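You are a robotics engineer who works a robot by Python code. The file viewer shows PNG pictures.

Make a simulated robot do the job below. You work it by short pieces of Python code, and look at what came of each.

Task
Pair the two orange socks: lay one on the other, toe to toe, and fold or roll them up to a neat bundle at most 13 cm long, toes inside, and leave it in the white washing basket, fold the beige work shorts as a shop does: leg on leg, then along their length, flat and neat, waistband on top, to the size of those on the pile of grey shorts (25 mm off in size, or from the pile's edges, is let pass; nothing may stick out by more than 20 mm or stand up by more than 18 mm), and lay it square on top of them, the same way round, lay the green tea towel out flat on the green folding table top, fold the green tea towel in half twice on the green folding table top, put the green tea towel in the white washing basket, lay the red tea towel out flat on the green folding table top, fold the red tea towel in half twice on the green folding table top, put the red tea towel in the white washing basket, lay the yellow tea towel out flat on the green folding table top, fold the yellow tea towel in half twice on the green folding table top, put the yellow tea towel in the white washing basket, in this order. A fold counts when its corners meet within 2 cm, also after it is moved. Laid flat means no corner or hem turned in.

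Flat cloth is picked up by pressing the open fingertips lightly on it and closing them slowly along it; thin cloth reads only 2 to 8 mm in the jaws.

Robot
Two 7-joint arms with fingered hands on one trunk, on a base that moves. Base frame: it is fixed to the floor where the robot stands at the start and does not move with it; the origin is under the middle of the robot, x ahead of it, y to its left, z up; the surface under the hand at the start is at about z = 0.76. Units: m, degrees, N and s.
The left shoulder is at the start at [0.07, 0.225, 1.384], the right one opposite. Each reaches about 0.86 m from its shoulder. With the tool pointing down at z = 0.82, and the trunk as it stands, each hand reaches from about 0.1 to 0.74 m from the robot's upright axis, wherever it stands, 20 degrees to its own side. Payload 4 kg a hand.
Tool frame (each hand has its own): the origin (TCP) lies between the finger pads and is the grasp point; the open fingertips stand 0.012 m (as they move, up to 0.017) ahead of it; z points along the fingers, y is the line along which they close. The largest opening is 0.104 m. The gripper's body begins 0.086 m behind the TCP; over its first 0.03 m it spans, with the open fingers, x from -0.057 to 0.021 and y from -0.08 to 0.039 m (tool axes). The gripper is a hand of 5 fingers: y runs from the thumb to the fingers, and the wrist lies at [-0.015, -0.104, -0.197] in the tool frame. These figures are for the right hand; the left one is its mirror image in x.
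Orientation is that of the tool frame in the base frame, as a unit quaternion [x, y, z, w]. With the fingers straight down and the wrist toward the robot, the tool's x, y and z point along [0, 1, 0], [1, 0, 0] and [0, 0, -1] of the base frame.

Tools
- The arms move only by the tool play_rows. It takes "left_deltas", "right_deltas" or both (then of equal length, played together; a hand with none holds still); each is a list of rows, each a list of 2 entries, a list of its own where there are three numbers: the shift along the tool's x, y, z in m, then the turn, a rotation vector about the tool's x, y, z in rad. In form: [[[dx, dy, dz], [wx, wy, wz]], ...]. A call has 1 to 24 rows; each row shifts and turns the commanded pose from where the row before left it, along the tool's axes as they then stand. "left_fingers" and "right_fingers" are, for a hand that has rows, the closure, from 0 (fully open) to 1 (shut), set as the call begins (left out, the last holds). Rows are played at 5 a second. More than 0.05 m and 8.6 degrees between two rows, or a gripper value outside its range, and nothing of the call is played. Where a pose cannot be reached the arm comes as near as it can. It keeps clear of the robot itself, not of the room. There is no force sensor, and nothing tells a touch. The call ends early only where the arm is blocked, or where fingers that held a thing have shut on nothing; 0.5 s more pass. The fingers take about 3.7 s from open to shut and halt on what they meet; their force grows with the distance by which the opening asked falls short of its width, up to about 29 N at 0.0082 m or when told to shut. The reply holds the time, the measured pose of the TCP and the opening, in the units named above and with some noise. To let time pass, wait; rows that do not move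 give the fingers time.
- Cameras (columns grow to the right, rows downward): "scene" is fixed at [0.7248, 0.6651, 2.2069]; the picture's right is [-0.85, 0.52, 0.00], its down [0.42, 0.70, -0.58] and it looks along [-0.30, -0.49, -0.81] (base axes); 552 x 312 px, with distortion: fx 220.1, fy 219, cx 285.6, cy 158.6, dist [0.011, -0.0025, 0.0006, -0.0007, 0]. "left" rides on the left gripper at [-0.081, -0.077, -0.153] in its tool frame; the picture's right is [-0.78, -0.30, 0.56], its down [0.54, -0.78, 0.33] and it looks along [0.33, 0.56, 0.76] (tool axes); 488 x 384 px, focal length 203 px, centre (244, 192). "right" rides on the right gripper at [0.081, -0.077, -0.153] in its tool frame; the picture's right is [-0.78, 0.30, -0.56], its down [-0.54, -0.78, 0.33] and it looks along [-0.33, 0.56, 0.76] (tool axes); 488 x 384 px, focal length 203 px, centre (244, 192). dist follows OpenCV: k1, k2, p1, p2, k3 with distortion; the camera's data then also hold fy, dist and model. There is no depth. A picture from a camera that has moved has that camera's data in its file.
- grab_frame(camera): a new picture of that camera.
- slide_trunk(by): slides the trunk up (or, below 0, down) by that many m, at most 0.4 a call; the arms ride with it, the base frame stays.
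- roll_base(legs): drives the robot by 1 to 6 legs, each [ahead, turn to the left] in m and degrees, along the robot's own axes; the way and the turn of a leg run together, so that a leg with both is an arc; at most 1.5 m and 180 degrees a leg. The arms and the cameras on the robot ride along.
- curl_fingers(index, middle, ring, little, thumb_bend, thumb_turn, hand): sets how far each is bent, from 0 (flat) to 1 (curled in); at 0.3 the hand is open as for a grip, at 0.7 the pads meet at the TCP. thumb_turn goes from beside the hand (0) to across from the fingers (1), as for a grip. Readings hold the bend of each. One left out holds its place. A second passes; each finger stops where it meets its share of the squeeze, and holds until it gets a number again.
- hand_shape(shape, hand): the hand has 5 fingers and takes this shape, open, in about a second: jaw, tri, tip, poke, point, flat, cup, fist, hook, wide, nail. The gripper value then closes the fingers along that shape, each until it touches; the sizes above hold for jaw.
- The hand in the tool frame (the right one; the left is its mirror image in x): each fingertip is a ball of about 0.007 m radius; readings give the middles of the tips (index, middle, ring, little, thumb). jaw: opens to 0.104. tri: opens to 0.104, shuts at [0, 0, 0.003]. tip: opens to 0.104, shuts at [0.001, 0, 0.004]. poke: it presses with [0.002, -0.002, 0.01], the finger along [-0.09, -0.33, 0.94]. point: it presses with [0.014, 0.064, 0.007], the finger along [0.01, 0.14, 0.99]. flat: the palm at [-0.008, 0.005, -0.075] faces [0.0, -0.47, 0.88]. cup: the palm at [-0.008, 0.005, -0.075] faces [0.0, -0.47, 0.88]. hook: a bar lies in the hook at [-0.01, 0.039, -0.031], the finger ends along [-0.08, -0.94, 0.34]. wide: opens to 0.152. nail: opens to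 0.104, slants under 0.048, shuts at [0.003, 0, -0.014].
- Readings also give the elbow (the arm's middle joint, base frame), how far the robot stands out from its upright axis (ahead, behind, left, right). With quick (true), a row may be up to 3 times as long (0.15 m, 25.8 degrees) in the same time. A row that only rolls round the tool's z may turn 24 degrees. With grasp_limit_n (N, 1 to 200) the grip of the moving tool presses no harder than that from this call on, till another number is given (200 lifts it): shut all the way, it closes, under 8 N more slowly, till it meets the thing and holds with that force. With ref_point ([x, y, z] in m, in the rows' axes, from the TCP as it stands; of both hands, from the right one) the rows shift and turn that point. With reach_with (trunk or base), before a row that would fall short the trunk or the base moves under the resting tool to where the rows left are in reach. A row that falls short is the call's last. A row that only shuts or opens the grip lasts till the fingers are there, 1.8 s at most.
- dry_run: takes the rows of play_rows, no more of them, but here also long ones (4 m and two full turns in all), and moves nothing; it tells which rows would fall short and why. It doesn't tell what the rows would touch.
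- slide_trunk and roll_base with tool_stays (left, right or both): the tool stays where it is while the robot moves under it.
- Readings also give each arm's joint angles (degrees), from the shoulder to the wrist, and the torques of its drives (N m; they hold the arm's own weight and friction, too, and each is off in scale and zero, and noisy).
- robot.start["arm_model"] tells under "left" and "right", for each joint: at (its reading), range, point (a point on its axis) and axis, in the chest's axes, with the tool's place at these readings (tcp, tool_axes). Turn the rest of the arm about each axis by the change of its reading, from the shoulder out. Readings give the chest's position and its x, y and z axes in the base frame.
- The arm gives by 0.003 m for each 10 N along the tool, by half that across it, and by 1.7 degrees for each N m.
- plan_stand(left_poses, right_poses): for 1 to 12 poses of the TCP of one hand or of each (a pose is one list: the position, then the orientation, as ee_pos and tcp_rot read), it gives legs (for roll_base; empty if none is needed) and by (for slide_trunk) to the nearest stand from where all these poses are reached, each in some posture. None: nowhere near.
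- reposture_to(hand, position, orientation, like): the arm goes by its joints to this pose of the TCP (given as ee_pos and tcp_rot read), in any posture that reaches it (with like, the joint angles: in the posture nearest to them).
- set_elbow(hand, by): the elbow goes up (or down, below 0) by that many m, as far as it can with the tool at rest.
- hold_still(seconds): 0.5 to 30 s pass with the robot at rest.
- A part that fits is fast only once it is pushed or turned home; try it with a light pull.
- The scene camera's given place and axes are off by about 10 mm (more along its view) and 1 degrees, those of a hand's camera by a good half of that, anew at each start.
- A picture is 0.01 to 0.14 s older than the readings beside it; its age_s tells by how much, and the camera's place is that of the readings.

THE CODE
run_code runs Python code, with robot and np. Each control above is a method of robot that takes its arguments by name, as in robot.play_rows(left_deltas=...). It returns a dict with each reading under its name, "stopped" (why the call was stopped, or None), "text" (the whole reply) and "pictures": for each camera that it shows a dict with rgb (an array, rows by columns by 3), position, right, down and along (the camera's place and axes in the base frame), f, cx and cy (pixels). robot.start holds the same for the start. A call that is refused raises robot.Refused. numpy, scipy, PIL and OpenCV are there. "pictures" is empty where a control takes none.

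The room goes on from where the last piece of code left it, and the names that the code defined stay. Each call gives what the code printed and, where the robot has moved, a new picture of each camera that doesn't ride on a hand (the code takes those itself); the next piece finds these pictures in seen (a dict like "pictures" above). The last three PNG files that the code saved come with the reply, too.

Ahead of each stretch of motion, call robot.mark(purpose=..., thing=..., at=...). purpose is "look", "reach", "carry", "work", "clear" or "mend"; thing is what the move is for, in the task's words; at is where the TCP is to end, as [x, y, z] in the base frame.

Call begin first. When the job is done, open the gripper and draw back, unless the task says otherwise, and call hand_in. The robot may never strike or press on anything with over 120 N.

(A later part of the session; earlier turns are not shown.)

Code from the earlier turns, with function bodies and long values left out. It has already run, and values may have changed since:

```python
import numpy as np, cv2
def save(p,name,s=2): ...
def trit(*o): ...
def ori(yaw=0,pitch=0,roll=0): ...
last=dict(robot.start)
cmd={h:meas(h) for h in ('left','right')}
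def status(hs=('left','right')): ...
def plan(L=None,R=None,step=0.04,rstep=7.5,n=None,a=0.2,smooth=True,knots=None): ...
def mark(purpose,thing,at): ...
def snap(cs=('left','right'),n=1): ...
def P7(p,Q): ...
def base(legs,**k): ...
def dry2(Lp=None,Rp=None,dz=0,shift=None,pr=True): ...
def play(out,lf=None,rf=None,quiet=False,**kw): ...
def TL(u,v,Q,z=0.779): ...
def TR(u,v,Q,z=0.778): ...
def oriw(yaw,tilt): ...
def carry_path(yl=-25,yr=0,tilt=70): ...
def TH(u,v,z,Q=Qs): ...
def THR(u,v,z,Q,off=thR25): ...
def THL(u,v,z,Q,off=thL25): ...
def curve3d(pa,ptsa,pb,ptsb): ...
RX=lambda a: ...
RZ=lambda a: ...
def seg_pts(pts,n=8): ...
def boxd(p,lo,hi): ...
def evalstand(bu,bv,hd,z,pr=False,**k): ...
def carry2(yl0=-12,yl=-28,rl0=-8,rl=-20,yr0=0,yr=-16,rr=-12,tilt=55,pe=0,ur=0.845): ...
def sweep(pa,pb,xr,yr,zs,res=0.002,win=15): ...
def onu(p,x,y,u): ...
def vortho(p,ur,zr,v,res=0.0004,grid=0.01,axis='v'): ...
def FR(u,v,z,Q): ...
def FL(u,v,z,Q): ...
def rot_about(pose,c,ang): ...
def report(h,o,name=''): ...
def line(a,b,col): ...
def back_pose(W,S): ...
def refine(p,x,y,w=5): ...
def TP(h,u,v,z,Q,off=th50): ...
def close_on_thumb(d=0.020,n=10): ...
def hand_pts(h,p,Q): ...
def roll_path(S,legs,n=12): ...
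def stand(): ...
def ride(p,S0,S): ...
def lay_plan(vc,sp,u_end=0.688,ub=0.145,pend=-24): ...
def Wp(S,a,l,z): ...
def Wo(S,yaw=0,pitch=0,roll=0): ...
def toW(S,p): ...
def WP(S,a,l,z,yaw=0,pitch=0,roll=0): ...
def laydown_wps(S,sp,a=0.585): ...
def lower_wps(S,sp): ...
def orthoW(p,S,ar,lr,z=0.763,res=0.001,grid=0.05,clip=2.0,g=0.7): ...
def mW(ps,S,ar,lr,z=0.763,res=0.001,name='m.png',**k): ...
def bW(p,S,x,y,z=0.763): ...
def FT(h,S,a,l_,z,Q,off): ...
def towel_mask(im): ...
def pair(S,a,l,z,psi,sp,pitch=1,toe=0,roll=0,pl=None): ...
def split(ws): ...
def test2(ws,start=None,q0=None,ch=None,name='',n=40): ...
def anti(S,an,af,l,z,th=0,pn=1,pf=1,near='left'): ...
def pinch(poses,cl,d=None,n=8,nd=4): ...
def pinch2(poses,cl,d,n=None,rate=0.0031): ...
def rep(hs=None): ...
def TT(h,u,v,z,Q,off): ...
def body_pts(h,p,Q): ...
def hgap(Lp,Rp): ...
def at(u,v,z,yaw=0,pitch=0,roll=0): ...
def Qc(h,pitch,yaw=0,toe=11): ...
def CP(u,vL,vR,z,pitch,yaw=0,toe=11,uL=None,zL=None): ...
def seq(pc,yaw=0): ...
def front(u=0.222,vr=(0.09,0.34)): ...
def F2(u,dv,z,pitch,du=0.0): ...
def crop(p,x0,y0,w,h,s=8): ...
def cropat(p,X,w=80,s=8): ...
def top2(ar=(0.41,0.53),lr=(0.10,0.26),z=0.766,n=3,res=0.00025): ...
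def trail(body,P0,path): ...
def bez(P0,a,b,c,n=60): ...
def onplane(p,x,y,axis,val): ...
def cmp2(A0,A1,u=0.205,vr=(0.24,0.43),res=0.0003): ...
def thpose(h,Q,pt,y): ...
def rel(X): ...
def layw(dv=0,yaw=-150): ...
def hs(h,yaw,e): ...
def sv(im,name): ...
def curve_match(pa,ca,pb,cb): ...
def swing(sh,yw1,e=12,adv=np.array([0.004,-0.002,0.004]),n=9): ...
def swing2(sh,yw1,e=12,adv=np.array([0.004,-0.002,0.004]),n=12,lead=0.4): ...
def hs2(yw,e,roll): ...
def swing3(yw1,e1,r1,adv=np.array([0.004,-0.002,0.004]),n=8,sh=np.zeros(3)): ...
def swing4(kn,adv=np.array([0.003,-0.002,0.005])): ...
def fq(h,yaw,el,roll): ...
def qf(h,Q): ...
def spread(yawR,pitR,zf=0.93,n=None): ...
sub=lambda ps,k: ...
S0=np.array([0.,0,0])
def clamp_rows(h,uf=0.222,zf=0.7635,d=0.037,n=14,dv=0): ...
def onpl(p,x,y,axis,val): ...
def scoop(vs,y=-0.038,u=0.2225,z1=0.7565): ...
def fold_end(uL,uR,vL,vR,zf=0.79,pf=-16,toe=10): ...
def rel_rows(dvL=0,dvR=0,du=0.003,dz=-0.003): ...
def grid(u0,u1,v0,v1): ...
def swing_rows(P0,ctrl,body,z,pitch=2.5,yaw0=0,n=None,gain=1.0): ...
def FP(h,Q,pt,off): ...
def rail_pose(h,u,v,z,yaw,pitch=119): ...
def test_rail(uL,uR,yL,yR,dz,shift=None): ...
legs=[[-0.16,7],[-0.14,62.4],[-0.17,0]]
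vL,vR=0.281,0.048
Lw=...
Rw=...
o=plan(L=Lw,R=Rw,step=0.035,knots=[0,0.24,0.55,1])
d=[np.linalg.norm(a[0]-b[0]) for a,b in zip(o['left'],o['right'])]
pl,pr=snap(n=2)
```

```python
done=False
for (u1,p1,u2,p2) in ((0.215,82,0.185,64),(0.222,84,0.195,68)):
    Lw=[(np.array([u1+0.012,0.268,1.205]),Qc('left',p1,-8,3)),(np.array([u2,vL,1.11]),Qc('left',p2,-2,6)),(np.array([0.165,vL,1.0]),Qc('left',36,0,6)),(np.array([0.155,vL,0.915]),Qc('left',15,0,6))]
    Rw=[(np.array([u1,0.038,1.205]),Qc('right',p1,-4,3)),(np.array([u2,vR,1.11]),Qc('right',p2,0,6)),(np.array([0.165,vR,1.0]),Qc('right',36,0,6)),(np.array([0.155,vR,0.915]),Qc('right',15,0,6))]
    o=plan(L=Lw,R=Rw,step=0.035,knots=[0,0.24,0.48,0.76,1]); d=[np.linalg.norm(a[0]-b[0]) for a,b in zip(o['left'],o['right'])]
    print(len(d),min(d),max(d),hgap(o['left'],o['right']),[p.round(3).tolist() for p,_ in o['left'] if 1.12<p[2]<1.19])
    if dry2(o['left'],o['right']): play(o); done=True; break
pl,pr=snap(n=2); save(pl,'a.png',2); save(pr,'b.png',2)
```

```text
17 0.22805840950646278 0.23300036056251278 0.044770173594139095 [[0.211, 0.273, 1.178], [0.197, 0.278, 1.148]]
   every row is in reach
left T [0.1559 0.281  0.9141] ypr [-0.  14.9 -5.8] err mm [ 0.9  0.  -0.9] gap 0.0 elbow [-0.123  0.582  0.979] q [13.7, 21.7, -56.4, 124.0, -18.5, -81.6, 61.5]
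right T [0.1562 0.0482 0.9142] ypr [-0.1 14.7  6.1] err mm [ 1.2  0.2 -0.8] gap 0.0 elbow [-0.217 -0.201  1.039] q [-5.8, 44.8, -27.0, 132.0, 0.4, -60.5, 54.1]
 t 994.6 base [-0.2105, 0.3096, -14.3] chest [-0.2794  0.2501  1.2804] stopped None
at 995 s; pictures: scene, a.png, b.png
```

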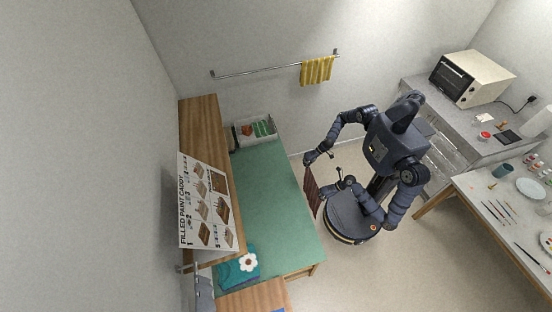

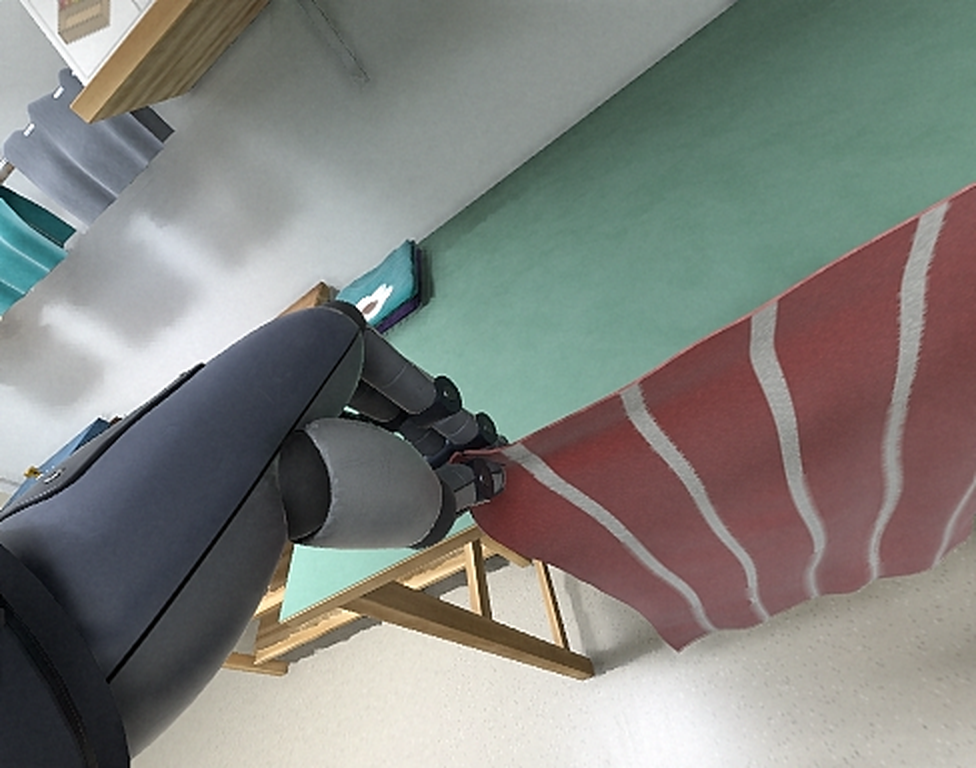

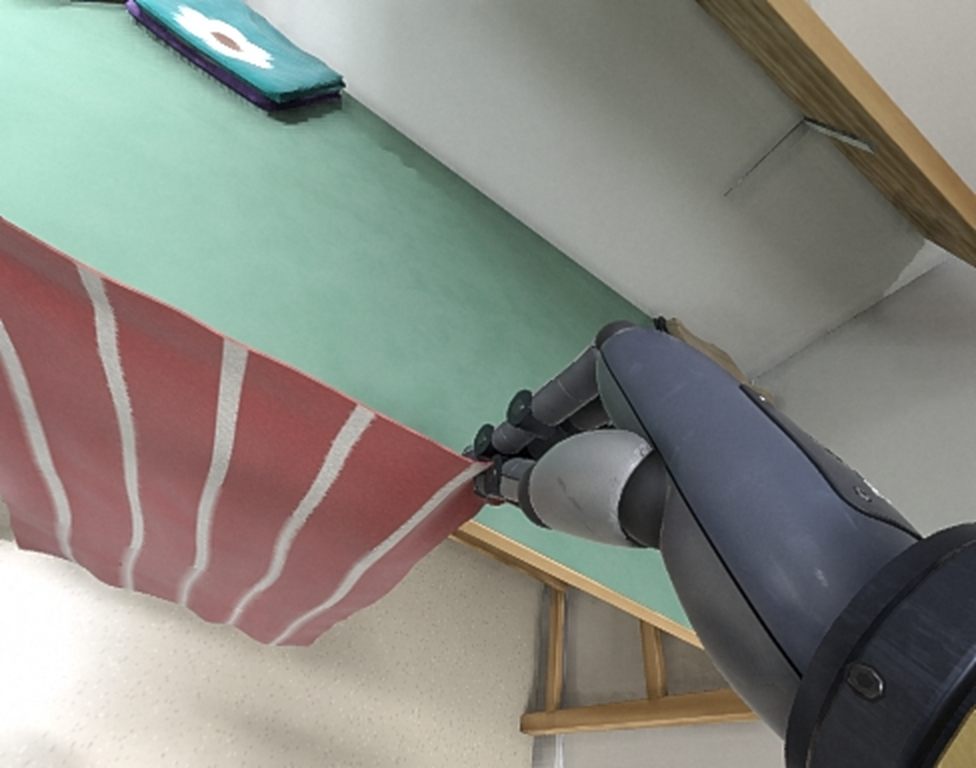

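```python
print(trit((pl,340,326),(pr,8,274)),trit((pl,408,298),(pr,92,303)))
base([[0.31,0]])
S=stand(); print(S)
vL,vR=cmd['left'][0][1]-0.002,cmd['right'][0][1]+0.002
Lw=[(np.array([0.56,vL,0.84]),Qc('left',-6,0,6)),(np.array([0.630,vL,0.779]),Qc('left',-18,0,6))]
Rw=[(np.array([0.56,vR,0.84]),Qc('right',-6,0,6)),(np.array([0.630,vR,0.779]),Qc('right',-18,0,6))]
o=plan(L=Lw,R=Rw,step=0.028)
print(len(o['left']),hgap(o['left'],o['right']))
if dry2(o['left'],o['right']): play(o)
pl,pr=snap(n=3); save(pl,'a.png',2); save(pr,'b.png',2)
ps,=snap(['scene'],n=6); mW([ps],S0,(0.15,0.75),(-0.10,0.40),res=0.001)
```

```text
(array([0.1517, 0.3025, 0.5065]), [0.0009, 0.0009]) (array([0.1628, 0.1557, 0.4701]), [0.0017, 0.0017])
left T [0.468  0.2799 0.9142] ypr [-0.2 14.9 -5.8] err mm [0. 0. 0.] gap 0.0 elbow [0.187 0.581 0.979] q [13.8, 21.7, -56.4, 124.0, -18.4, -81.7, 61.5]
right T [0.4671 0.0468 0.914 ] ypr [-0.1 14.7  6. ] err mm [0. 0. 0.] gap 0.0 elbow [ 0.093 -0.202  1.04 ] q [-5.9, 44.9, -26.9, 132.1, 0.4, -60.6, 54.1]
 t 998.0 base [0.0908, 0.2383, -14.3] chest [0.0324 0.2494 1.2804] stopped None
base T [0.0291 0.2533] 0.0
[ 0.0324  0.2494 -0.1601]
10 0.05614889066243553
   every row is in reach
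left T [0.6289 0.2777 0.7801] ypr [ -0.1 -18.1  -6. ] err mm [-1.1 -0.1  1.1] gap 0.0 elbow [0.328 0.476 1.039] q [40.6, 2.7, -44.7, 54.9, 22.1, -66.9, 37.9]
right T [0.6287 0.049  0.7799] ypr [ -0.2 -18.1   6. ] err mm [-1.3  0.2  0.9] gap 0.0 elbow [ 0.298 -0.084  1.038] q [36.2, 21.1, -38.0, 63.5, 34.2, -66.0, 24.2]
 t 1000.6 base [0.0908, 0.2383, -14.3] chest [0.0311 0.2495 1.2805] stopped None
at 1001 s; pictures: scene, a.png, b.png, m.png
```

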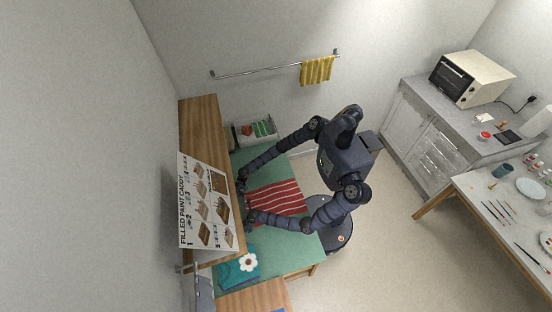

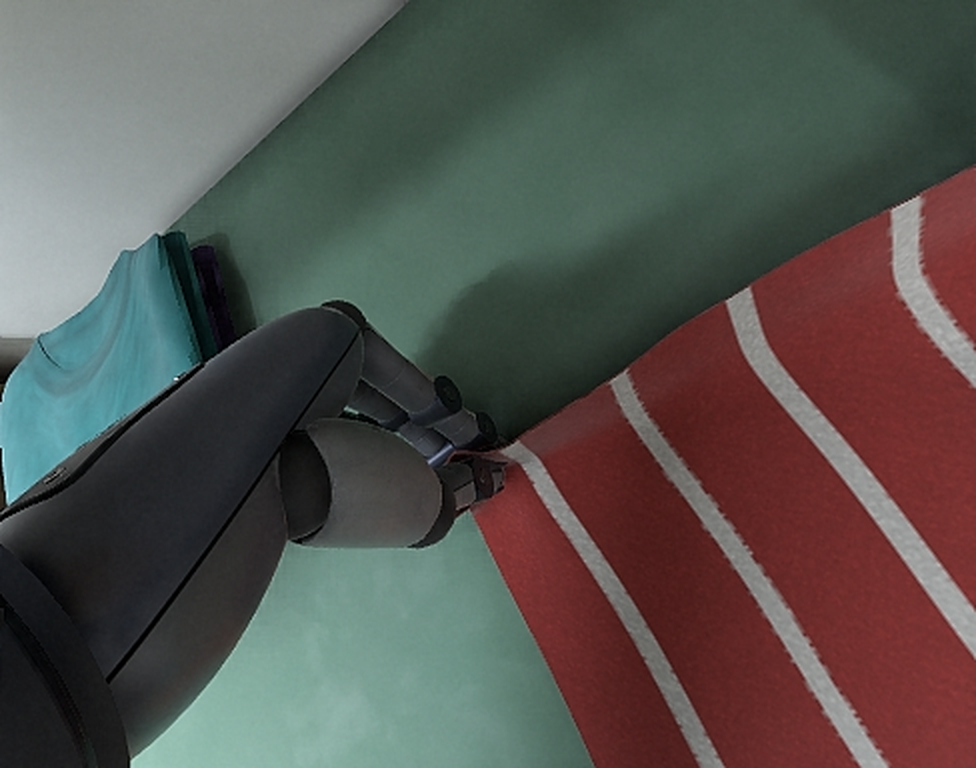

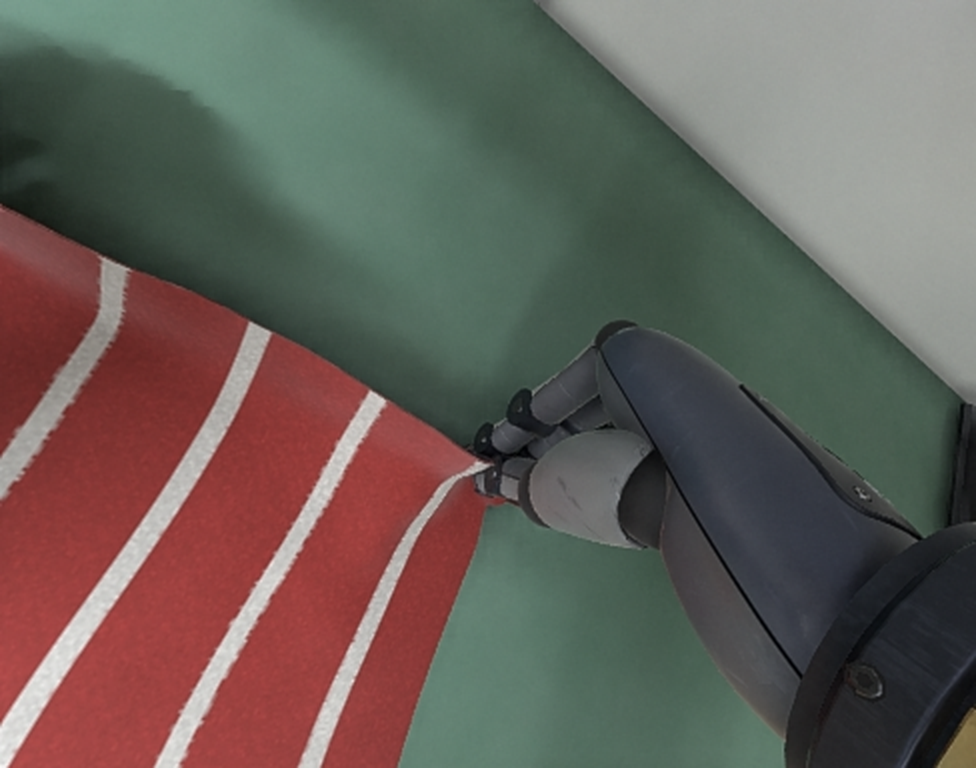

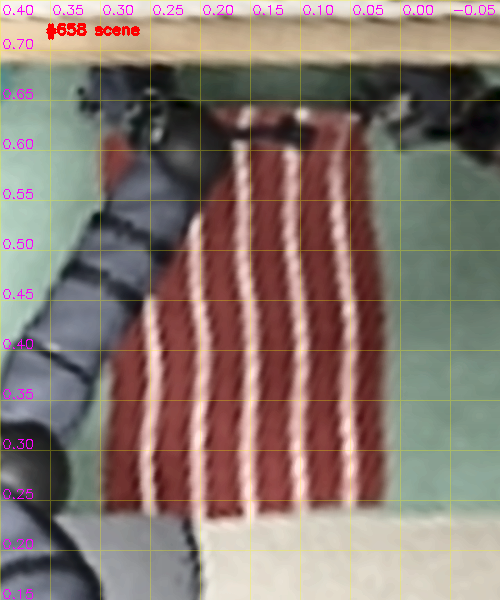

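```python
(pL,QL),(pR,QR)=cmd['left'],cmd['right']
play(plan(L=[(pL+[0.012,0,0],QL)],R=[(pR+[0.012,-0.002,0],QR)],n=2),quiet=True)
(pL,QL),(pR,QR)=cmd['left'],cmd['right']
mark('clear','red tea towel',pR+[0.01,0,0.04])
Lw=[(pL+[0.012,0,0.004],QL),(pL+[0.020,0.002,0.012],QL),(pL+[0.012,0.004,0.045],Qc('left',-10,0,6))]
Rw=[(pR+[0.012,-0.002,0.004],QR),(pR+[0.020,-0.008,0.012],QR),(pR+[0.012,-0.014,0.045],Qc('right',-10,0,6))]
o=plan(L=Lw,R=Rw,n=9,knots=[0,0.42,0.7,1])
if dry2(o['left'],o['right']): play(o,lf=0.6,rf=0.6)
pl,pr=snap(n=3); save(pl,'a.png',2); save(pr,'b.png',2)
ps,=snap(['scene'],n=6); mW([ps],S0,(0.15,0.75),(-0.10,0.40),res=0.001)
```

```text
every row is in reach
left T [0.6537 0.2829 0.8243] ypr [-0.  -9.9 -5.8] err mm [-0.3  1.1  0.3] gap 0.0432 elbow [0.327 0.492 1.039] q [40.4, 5.6, -44.4, 64.3, 17.9, -67.6, 40.6]
right T [0.6532 0.0322 0.8238] ypr [ 0.2 -9.8  5.9] err mm [-0.8 -0.6 -0.2] gap 0.0428 elbow [ 0.29  -0.106  1.043] q [35.5, 25.0, -35.9, 71.5, 32.5, -64.1, 25.0]
 t 1003.8 base [0.0908, 0.2383, -14.3] chest [0.0316 0.2493 1.2805] stopped None
at 1004 s; pictures: scene, a.png, b.png, m.png
```

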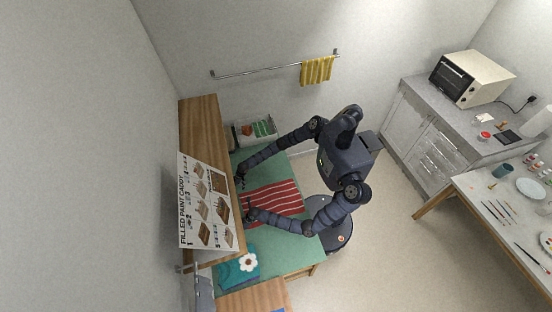

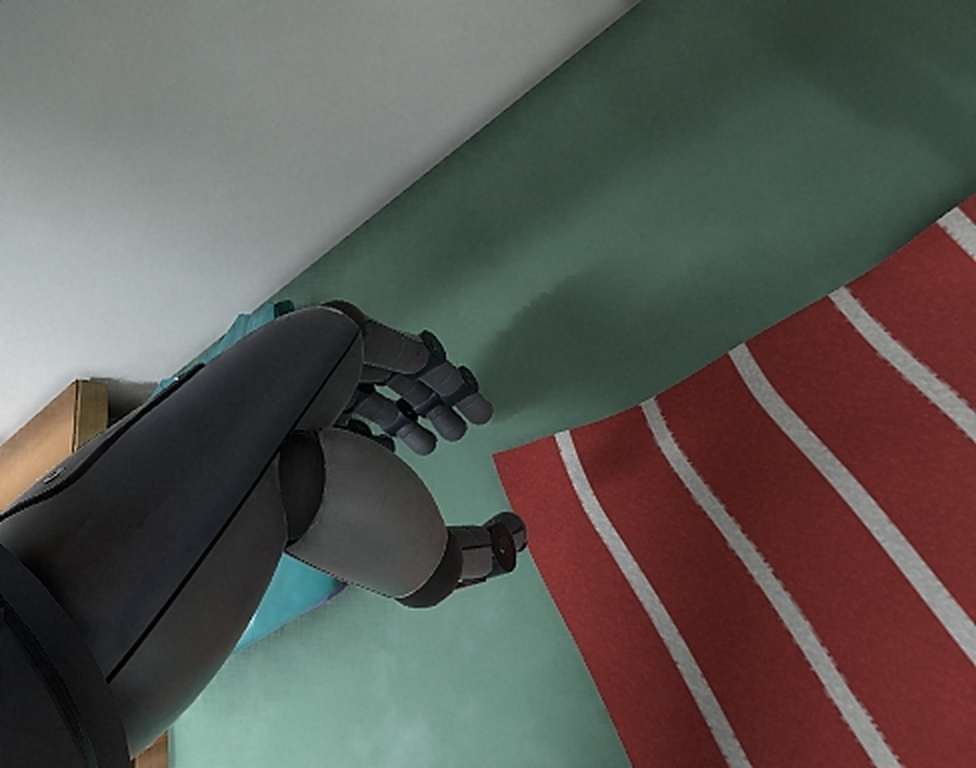

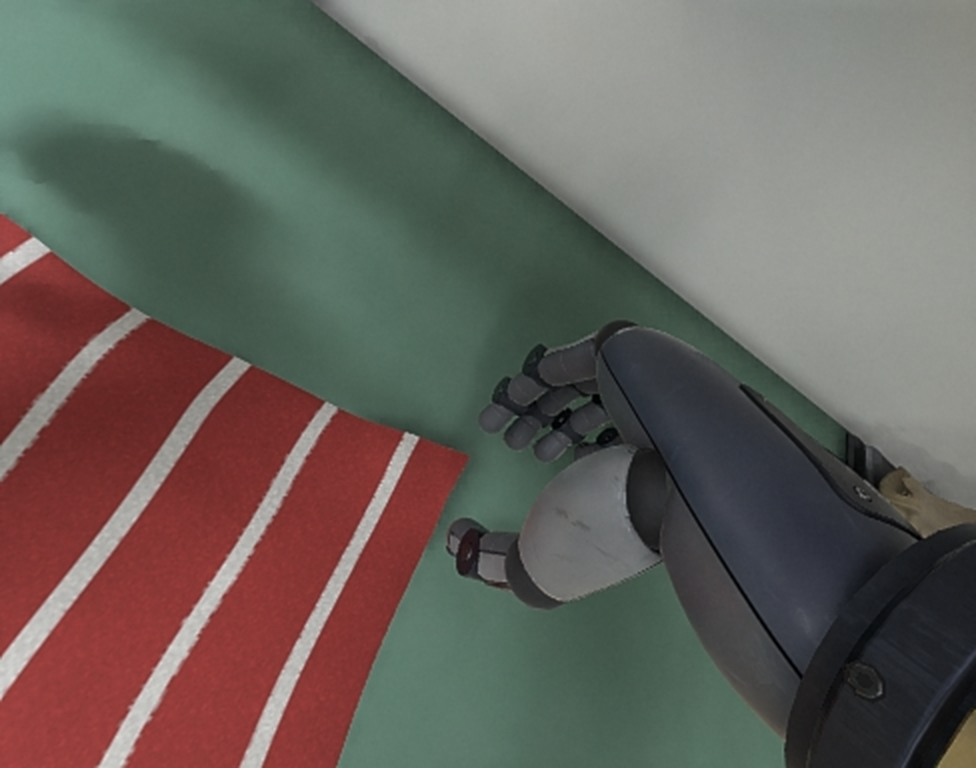

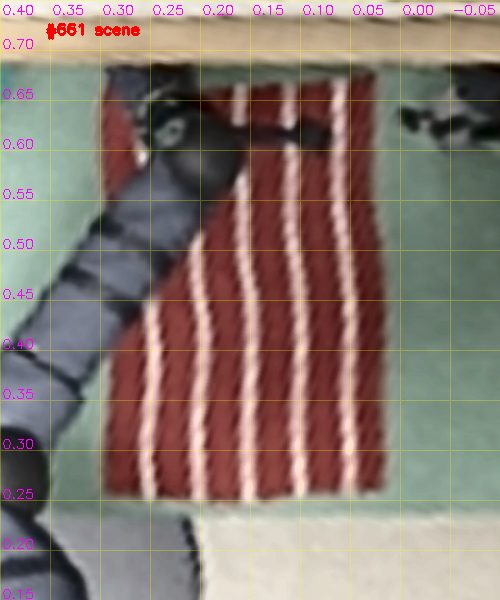

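```python
status()
```

```text
left T [0.6537 0.2829 0.8243] ypr [-0.  -9.9 -5.8] err mm [-0.3  1.1  0.3] gap 0.0432 elbow [0.327 0.492 1.039] q [40.4, 5.6, -44.4, 64.3, 17.9, -67.6, 40.6]
right T [0.6532 0.0322 0.8238] ypr [ 0.2 -9.8  5.9] err mm [-0.8 -0.6 -0.2] gap 0.0428 elbow [ 0.29  -0.106  1.043] q [35.5, 25.0, -35.9, 71.5, 32.5, -64.1, 25.0]
 t 1003.8 base [0.0908, 0.2383, -14.3] chest [0.0316 0.2493 1.2805] stopped None
at 1004 s; pictures: none, as the robot has not moved
```

```python
pl,pr,ps=snap(('left','right','scene'),3)
sv(np.hstack([pl['rgb'],pr['rgb']]),'h.png')
save(ps,'s.png',2)
mW([ps],S0,(0.15,0.8),(-0.15,0.45),0.763,0.001)
```

```text
at 1004 s; pictures: h.png, s.png, m.png
```

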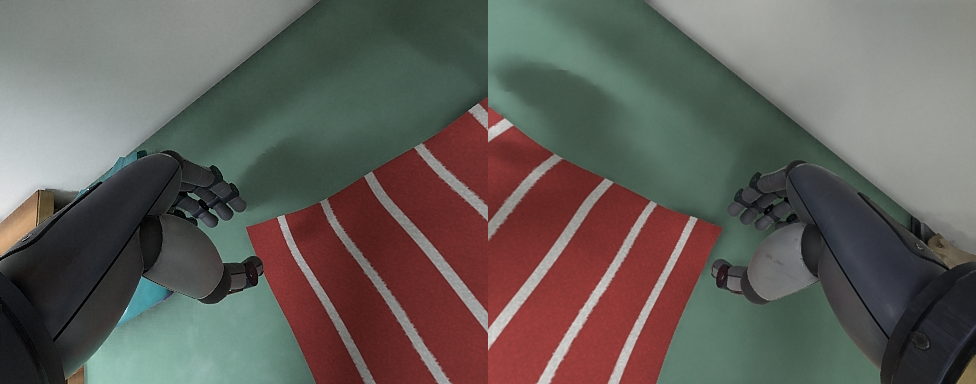

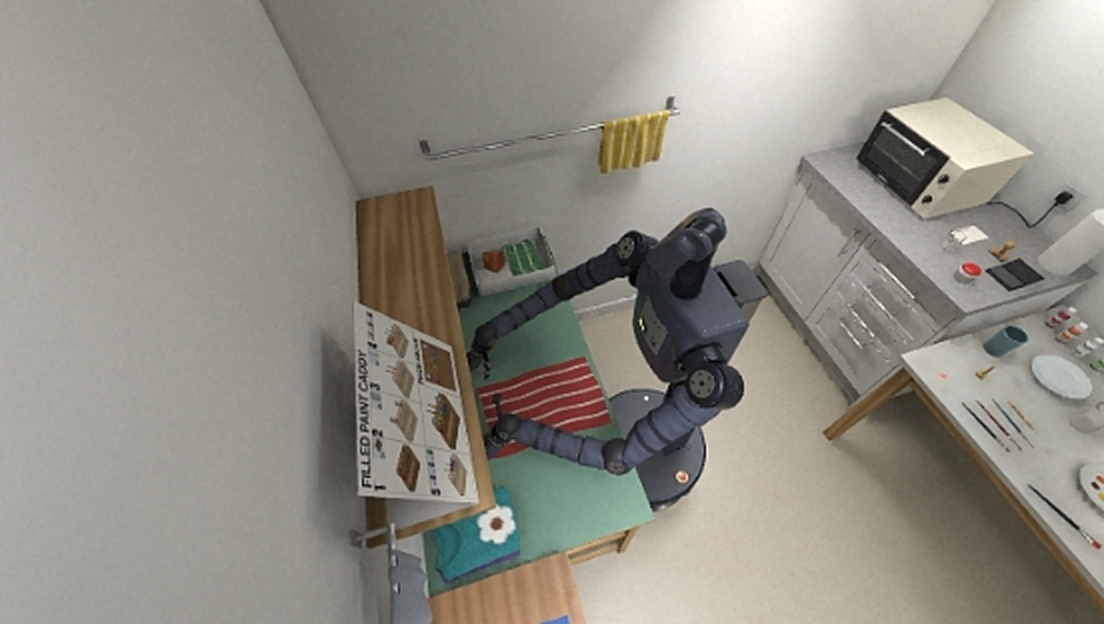

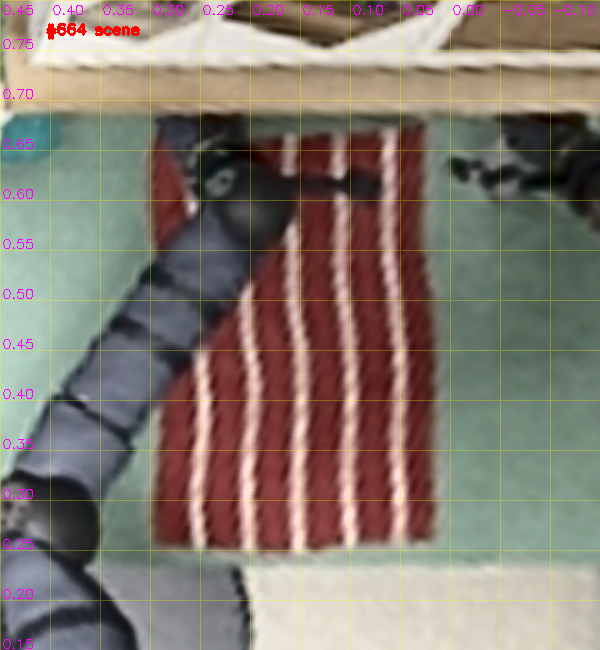

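```python
mark('reach','red tea towel',[0.30,0.16,0.89])
a,b=CP(0.466,0.277,0.040,0.89,24,toe=8)
o=plan(L=[a],R=[b])
if dry2(o['left'],o['right']):
    play(o,lf=0.28,rf=0.28,quiet=True)
    base([[-0.167,0]])
pl,pr,ps=snap(('left','right','scene'),3)
sv(np.hstack([pl['rgb'],pr['rgb']]),'h.png')
mW([pl,pr,ps],S0,(0.18,0.72),(-0.05,0.37),0.763,0.001)
```

```text
every row is in reach
left T [0.2962 0.2776 0.8916] ypr [-0.  24.  -7.9] err mm [0. 0. 0.] gap 0.0724 elbow [-0.022  0.589  0.973] q [6.1, 23.2, -57.1, 120.4, -33.4, -68.1, 68.3]
right T [0.2962 0.0401 0.8905] ypr [-0.1 24.   7.8] err mm [0. 0. 0.] gap 0.0732 elbow [-0.132 -0.179  1.028] q [-18.4, 39.3, -20.1, 127.4, -12.7, -42.1, 55.2]
 t 1007.4 base [-0.0716, 0.2717, -14.7] chest [-0.138   0.2499  1.2801] stopped None
base T [-0.1365  0.2456] -0.3999999999999986
at 1007 s; pictures: scene, h.png, m.png
```

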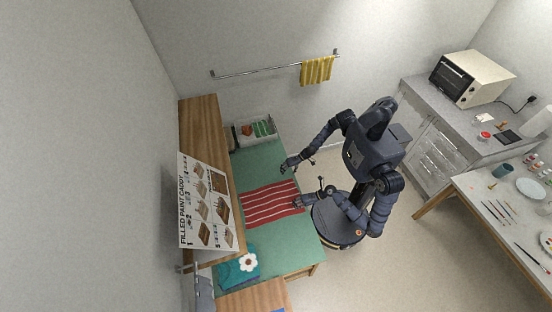

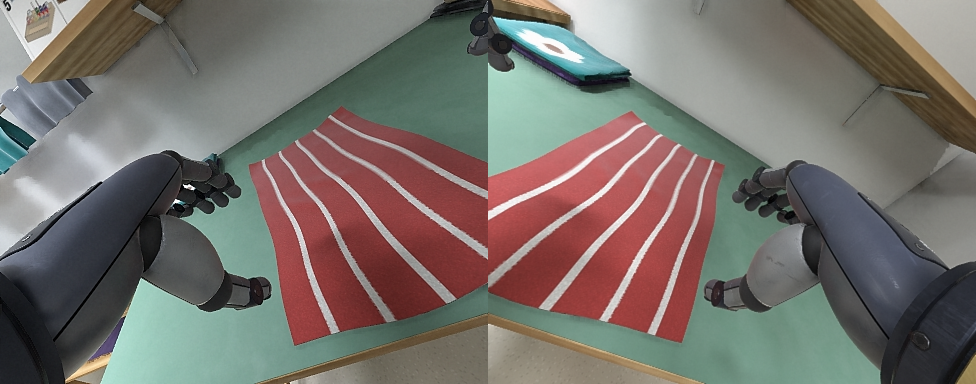

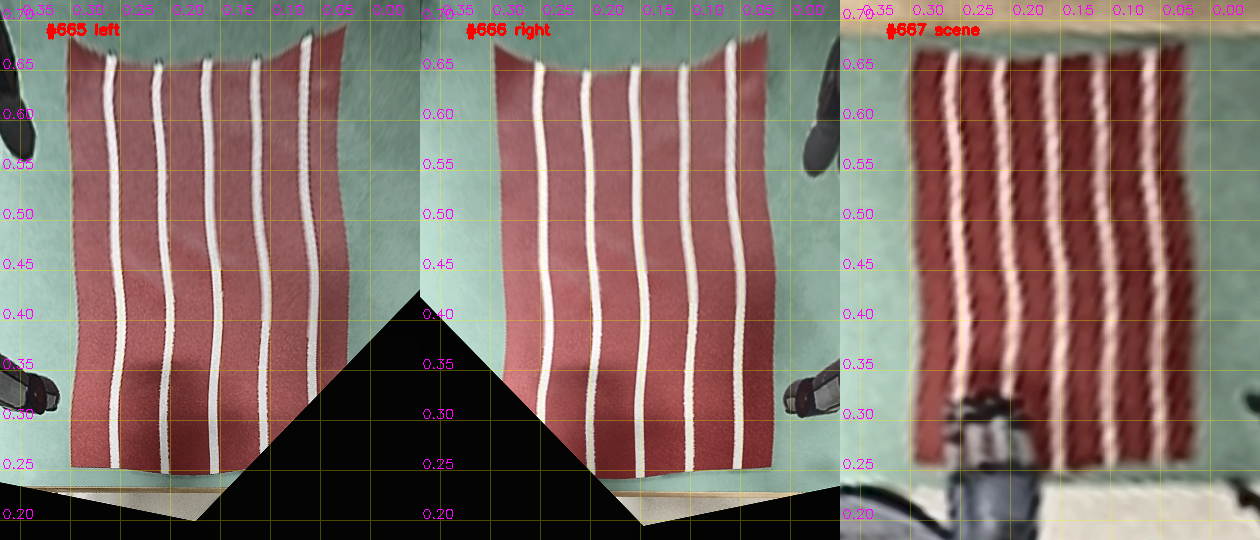

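```python
def FPv(h,Q,u,vt,z,off=None):
    off=np.array(last[h+'_fingertips'][1]) if off is None else off
    p,Q=FP(h,Q,[u,0,z],off); p[1]=vt; return (p,Q)
vL,vR=0.278,0.040
V={'left':vL,'right':vR}
W={}
for h in V:
    Q=Qc(h,58,0,13)
    W[h]=[(np.array([0.24,V[h],0.825]),Qc(h,46,0,12)),(np.array([0.228,V[h],0.765]),Q),(np.array([0.245,V[h],0.747]),Q),FPv(h,Q,0.285,V[h],0.7715)]
    print(W[h][-1][0], last[h+'_fingertips'])
o=plan(L=W['left'],R=W['right'],step=0.025)
print(hgap(o['left'],o['right']))
if dry2(o['left'],o['right']):
    mark('reach','red tea towel',W['right'][-1][0])
    play(o,quiet=True)
    tb={h:np.array(last[h+'_torques']) if h+'_torques' in last else None for h in V}
    print([k for k in last.keys()])
    status()
```

```text
[0.2558 0.278  0.7377] [[-0.0059, 0.0447, 0.0038], [0.0117, 0.0441, 0.0043], [0.027, 0.0441, 0.0], [0.0431, 0.0456, -0.0139], [-0.0001, -0.0463, 0.0034]]
[0.2558 0.04   0.7369] [[0.0055, 0.0442, 0.0043], [-0.0113, 0.0448, 0.004], [-0.0278, 0.0442, 0.0002], [-0.0417, 0.0429, -0.0131], [0.0006, -0.0451, 0.0032]]
0.0761778148485793
   every row is in reach
['stopped', 'text', 't', 'left_ee_pos', 'left_tcp_rot', 'left_finger_gap', 'left_shape', 'left_bend', 'left_fingertips', 'left_joint angles', 'left_joint torques', 'left_elbow', 'right_ee_pos', 'right_tcp_rot', 'right_finger_gap', 'right_shape', 'right_bend', 'right_fingertips', 'right_joint angles', 'right_joint torques', 'right_elbow', 'trunk travel left (down, up)', 'robot x, y, heading', 'stands out', 'chest position', 'chest axes', 'pictures', 'arm_model', "left joints allow a turn about the tool's z of", 'stopped in row 4 (left hand)', "right joints allow a turn about the tool's z of", 'stopped in row 4 (right hand)', 'left hand out of reach, approached as far as the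 arm can', 'stopped in leg 1', 'cut short', 'right hand out of reach, approached as far as the arm can']
left T [0.2565 0.2779 0.7376] ypr [ -0.3  58.  -12.7] err mm [ 0.7 -0.1 -0.1] gap 0.0726 elbow [-0.049  0.548  0.959] q [1.8, 16.1, -72.0, 65.7, -108.1, -68.8, 142.3]
right T [0.2565 0.0402 0.7364] ypr [-0.4 57.7 13.2] err mm [ 0.7  0.2 -0.5] gap 0.0732 elbow [-0.175  0.022  0.968] q [-22.5, 0.0, 7.9, 70.9, -22.8, 50.3, 27.0]
 t 1010.3 base [-0.0716, 0.2717, -14.7] chest [-0.1364  0.25    1.2807] stopped None
at 1010 s; pictures: scene
```

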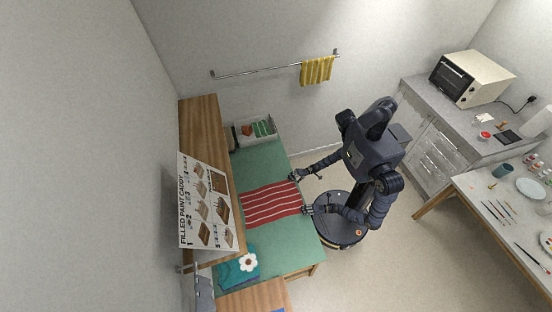

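```python
def tare():
    global tb
    tb={h:np.array(last[h+'_joint torques']) for h in ('left','right')}
tare()
OFF={h:np.array(last[h+'_fingertips'][1]) for h in V}
mark('work','red tea towel',[0.209,0.04,0.731])
W={h:[FPv(h,Qc(h,58,0,13),0.285,V[h],0.7652,OFF[h])] for h in V}
play(plan(L=W['left'],R=W['right'],n=2),quiet=True)
S=S0
rep()
pl,pr=snap()
sv(np.hstack([pl['rgb'],pr['rgb']]),'h.png')
```

```text
left F [ 2.2 -1.9 -3.1] dz mm 0.2 [[0.2822, 0.2714, 0.7683], [0.2864, 0.2882, 0.7675], [0.2349, 0.2773, 0.6905]]
right F [ 3.8  0.5 -4.1] dz mm -0.1 [[0.2823, 0.0465, 0.7663], [0.2845, 0.0301, 0.7658], [0.2347, 0.0416, 0.6908]]
at 1011 s; pictures: scene, h.png
```

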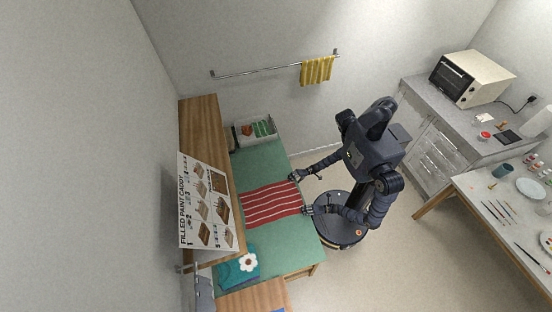

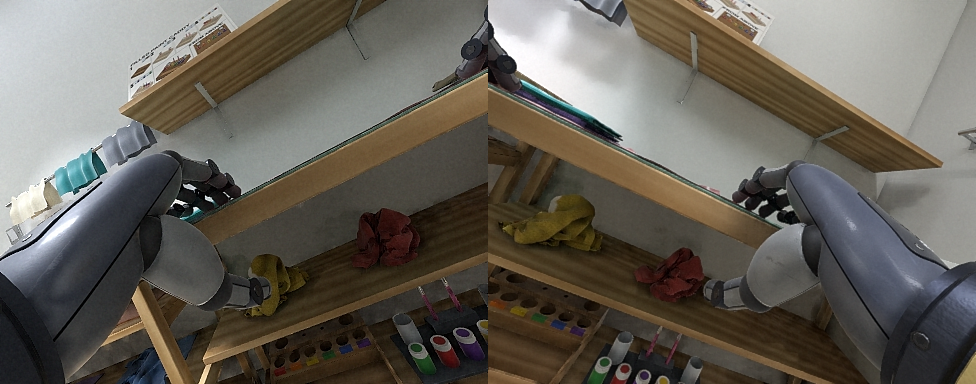

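```python
W={h:[FPv(h,Qc(h,58,0,13),0.238,V[h],0.7650,OFF[h])] for h in V}
play(plan(L=W['left'],R=W['right'],n=7),quiet=True)
rep()
pl,pr,ps=snap(('left','right','scene'),2)
sv(np.hstack([pl['rgb'],pr['rgb']]),'h.png')
mW([ps],S0,(0.15,0.72),(-0.05,0.37),0.763,0.001)
```

```text
left F [-6.2  1.2 -1.6] dz mm -0.1 [[0.2354, 0.2719, 0.7681], [0.2402, 0.2887, 0.767], [0.1887, 0.278, 0.6901]]
right F [-4.5 -0.1 -3.8] dz mm -0.0 [[0.2357, 0.0466, 0.7663], [0.2396, 0.0307, 0.7642], [0.1882, 0.0417, 0.6906]]
at 1013 s; pictures: scene, h.png, m.png
```

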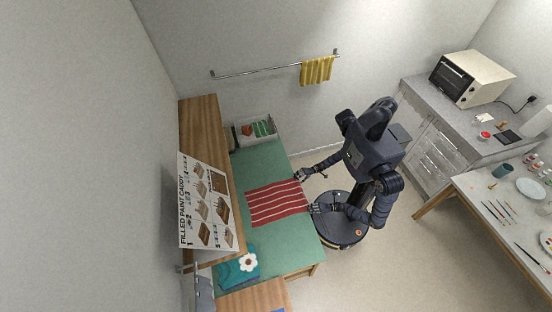

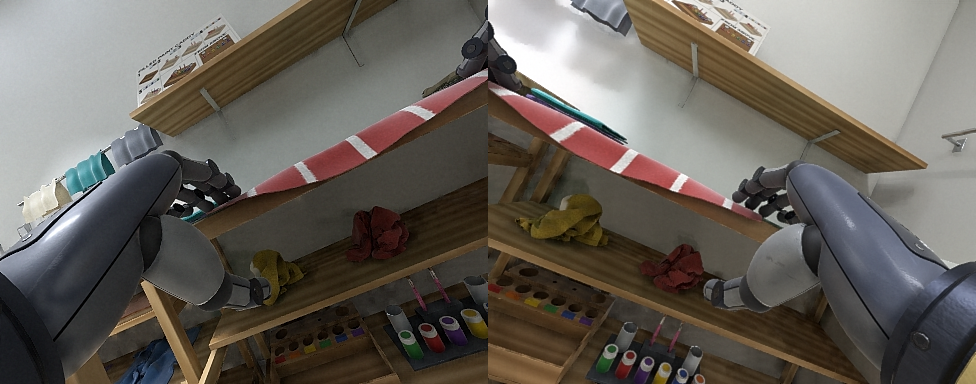

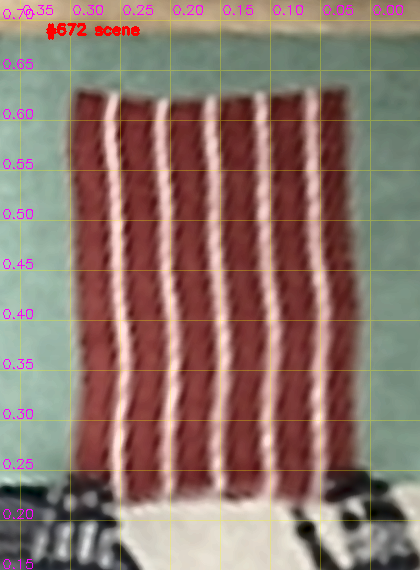

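```python
mark('reach','red tea towel',[0.24,0.04,0.786])
W={h:[(cmd[h][0]+[0.008,0,0.010],cmd[h][1])] for h in V}
play(plan(L=W['left'],R=W['right'],n=1),quiet=True)
o=scoop({'left':0.277,'right':0.041},-0.036,u=0.2225,z1=0.7555)
if dry2(o['left'],o['right']):
    play(o,lf=0.42,rf=0.42,quiet=True)
rep()
print(last['left_fingertips'],last['right_fingertips'])
pl,pr=snap(n=2)
sv(np.hstack([np.array(crop(pl,150,130,200,200,3)),np.array(crop(pr,138,130,200,200,3))]),'h.png')
```

```text
every row is in reach
left F [-2.6  1.5  2.4] dz mm -1.1 [[0.2605, 0.2708, 0.817], [0.2645, 0.2878, 0.8145], [0.2211, 0.2775, 0.7529]]
right F [-4.9 -0.5  3.2] dz mm -0.3 [[0.2612, 0.0468, 0.8175], [0.264, 0.0303, 0.8152], [0.2211, 0.0416, 0.7531]]
[[-0.0064, 0.0371, 0.0033], [0.0112, 0.0371, 0.0041], [0.0273, 0.038, 0.0001], [0.0426, 0.04, -0.0121], [0.0, -0.0381, 0.0025]] [[0.0058, 0.0374, 0.0041], [-0.0111, 0.037, 0.004], [-0.0281, 0.0378, -0.0003], [-0.0421, 0.0356, -0.0107], [0.0005, -0.0385, 0.0033]]
at 1015 s; pictures: scene, h.png
```

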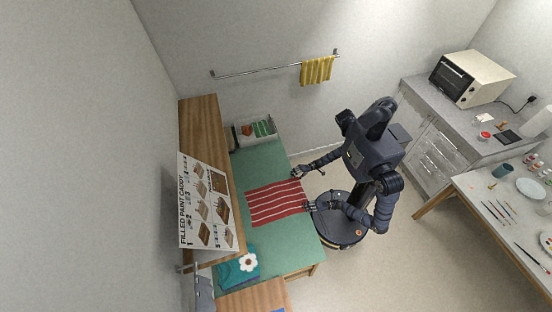

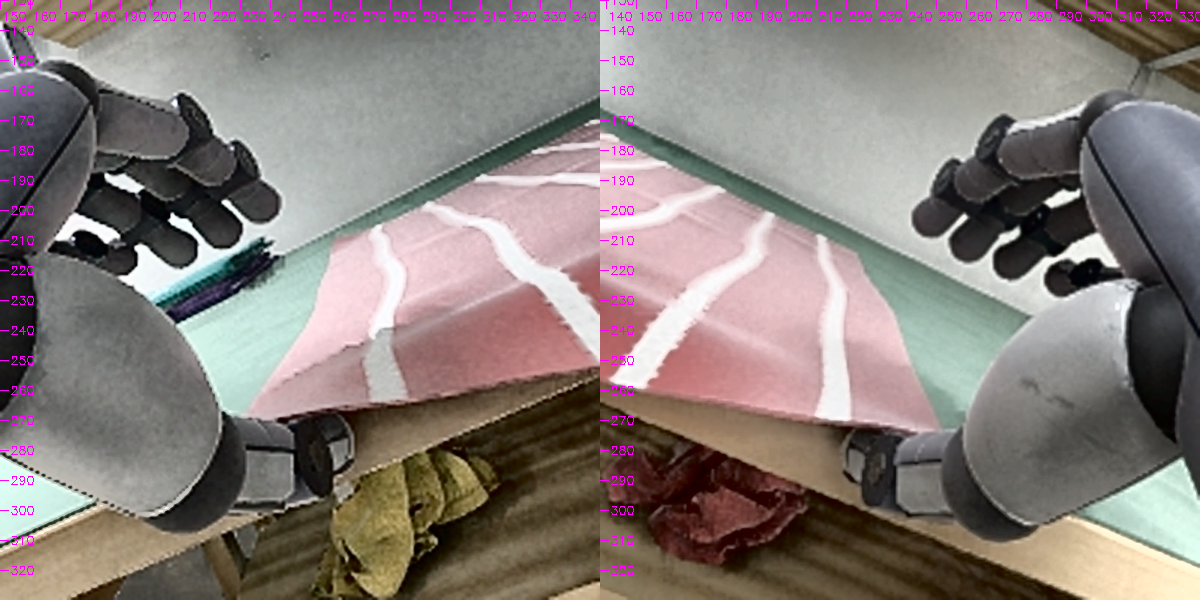

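```python
pinch2({h:cmd[h] for h in V},{'left':1.0,'right':1.0},{'left':-0.027,'right':-0.027},n=13)
rep(); print(last['left_finger_gap'],last['right_finger_gap'])
print(last['left_fingertips'],last['right_fingertips'])
pl,pr=snap(n=2)
sv(np.hstack([np.array(crop(pl,150,130,200,200,3)),np.array(crop(pr,138,130,200,200,3))]),'h.png')
```

```text
left F [-3.9  1.4 -2.9] dz mm 1.5 [[0.2282, 0.27, 0.7663], [0.2362, 0.2877, 0.7668], [0.2228, 0.2765, 0.7546]]
right F [-0.3  0.  -5.3] dz mm 0.6 [[0.2267, 0.0483, 0.7647], [0.2323, 0.0306, 0.7657], [0.2194, 0.0418, 0.7511]]
0.0 0.0004
[[-0.0067, 0.0019, 0.0044], [0.012, 0.0065, 0.0068], [0.0276, 0.0029, -0.0002], [0.043, 0.0012, -0.0113], [0.0, -0.0109, 0.0045]] [[0.0071, 0.0008, 0.0041], [-0.0111, 0.0046, 0.0042], [-0.0278, 0.0029, 0.0003], [-0.043, 0.0296, -0.0117], [0.0005, -0.0146, 0.0036]]
at 1019 s; pictures: scene, h.png
```

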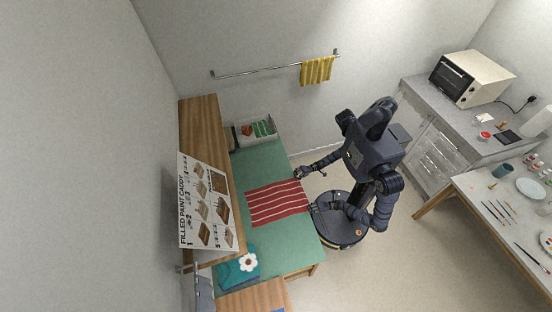

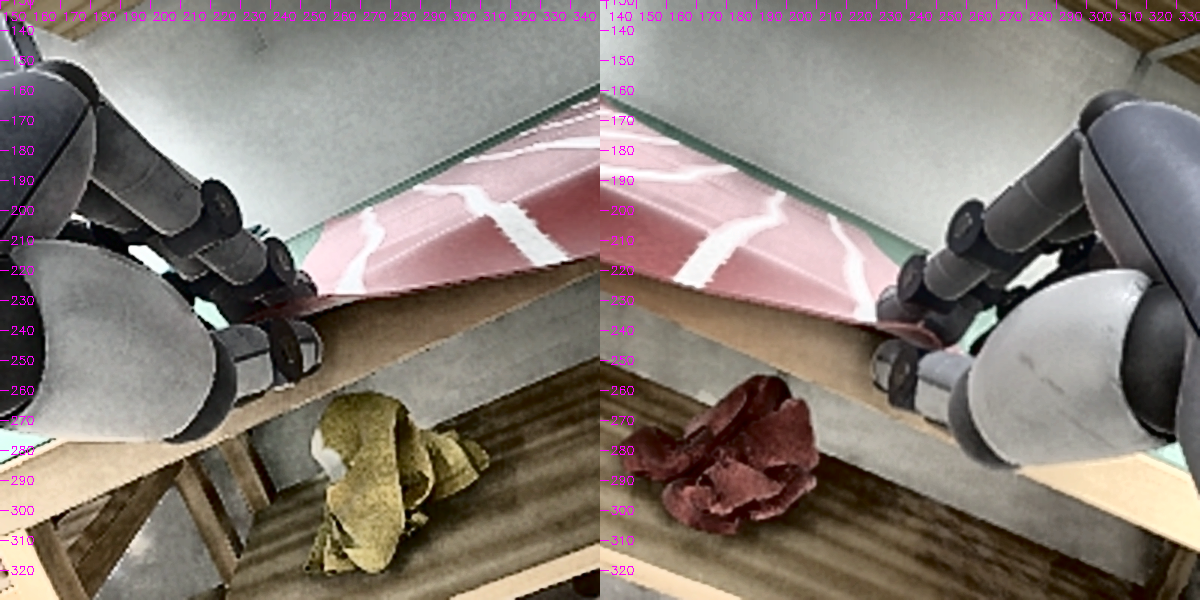

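```python
vL,vR=cmd['left'][0][1],cmd['right'][0][1]; print(vL,vR)
mark('work','red tea towel',[0.54,vR,0.79])
Ws=[CP(u,vL,vR,z,p,toe=13) for u,z,p in ((0.222,0.80,54),(0.224,0.875,44),(0.230,0.922,34),(0.285,0.942,22),(0.345,0.942,9))]
o=plan(L=[w[0] for w in Ws],R=[w[1] for w in Ws],step=0.028)
print(len(o['left']),hgap(o['left'],o['right']))
if dry2(o['left'],o['right']):
    play(o)
pl,pr,ps=snap(('left','right','scene'),3)
sv(np.hstack([pl['rgb'],pr['rgb']]),'h.png')
mW([pl,pr,ps],S0,(0.25,0.68),(-0.05,0.37),0.763,0.001)
```

```text
0.27767485316303164 0.04032514683696841
15 0.10546449560952728
   every row is in reach
left T [0.346  0.2773 0.9414] ypr [ -0.1   9.2 -13.2] err mm [ 1.  -0.4 -0.6] gap 0.0 elbow [0.048 0.568 0.984] q [18.4, 18.9, -44.9, 120.3, -0.7, -79.6, 55.1]
right T [0.3464 0.0408 0.9407] ypr [-0.1  8.9 13.1] err mm [ 1.4  0.5 -1.3] gap 0.0 elbow [-0.039 -0.169  1.014] q [1.9, 36.8, -14.8, 125.2, 23.8, -66.2, 37.1]
 t 1022.4 base [-0.0716, 0.2717, -14.7] chest [-0.1361  0.2498  1.2804] stopped None
at 1023 s; pictures: scene, h.png, m.png
```

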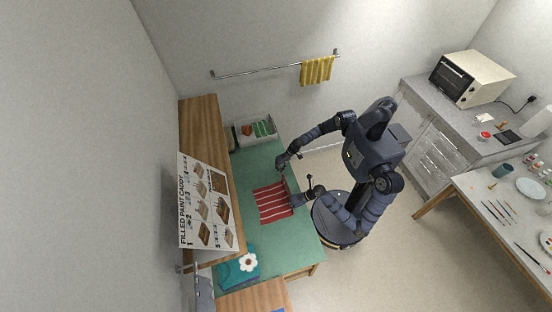

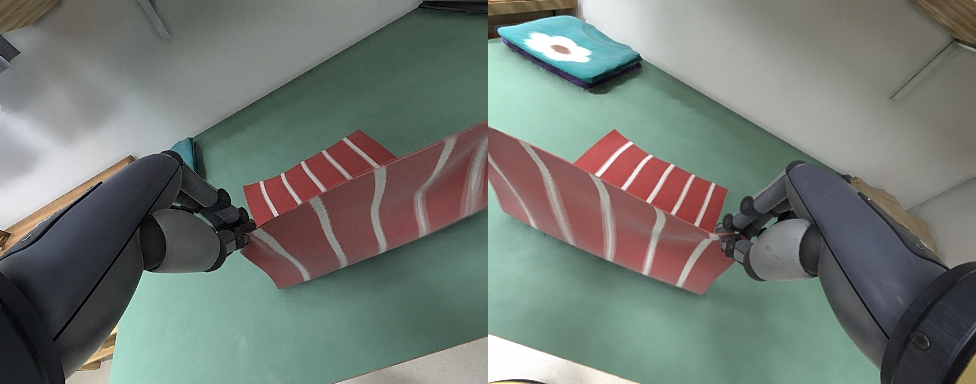

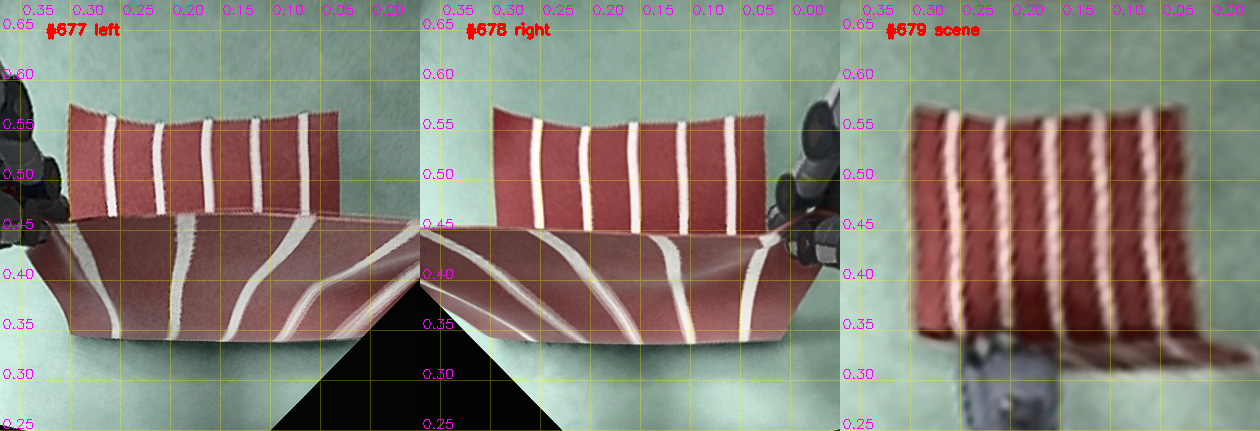

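```python
o=fold_end(0.548,0.547,0.280,0.046)
print(len(o['left']),hgap(o['left'],o['right']))
if dry2(o['left'],o['right']):
    play(o)
pl,pr,ps=snap(('left','right','scene'),3)
sv(np.hstack([pl['rgb'],pr['rgb']]),'h.png')
mW([pl,pr,ps],S0,(0.3,0.65),(-0.05,0.37),0.765,0.001)
sv(np.hstack([np.array(crop(pl,190,150,150,150,4)),np.array(crop(pr,148,150,150,150,4))]),'c.png')
```

```text
14 0.08427187863177546
   left hand would fall short: row 13, 14 (row 13: the arm is stretched; short by 0.006 m and 0.0 degrees; the last pose is in reach with the trunk moved by -0.05 m; with reach_with the robot looks for a place from which the rows are in reach)
at 1025 s; pictures: scene, h.png, m.png, c.png
```

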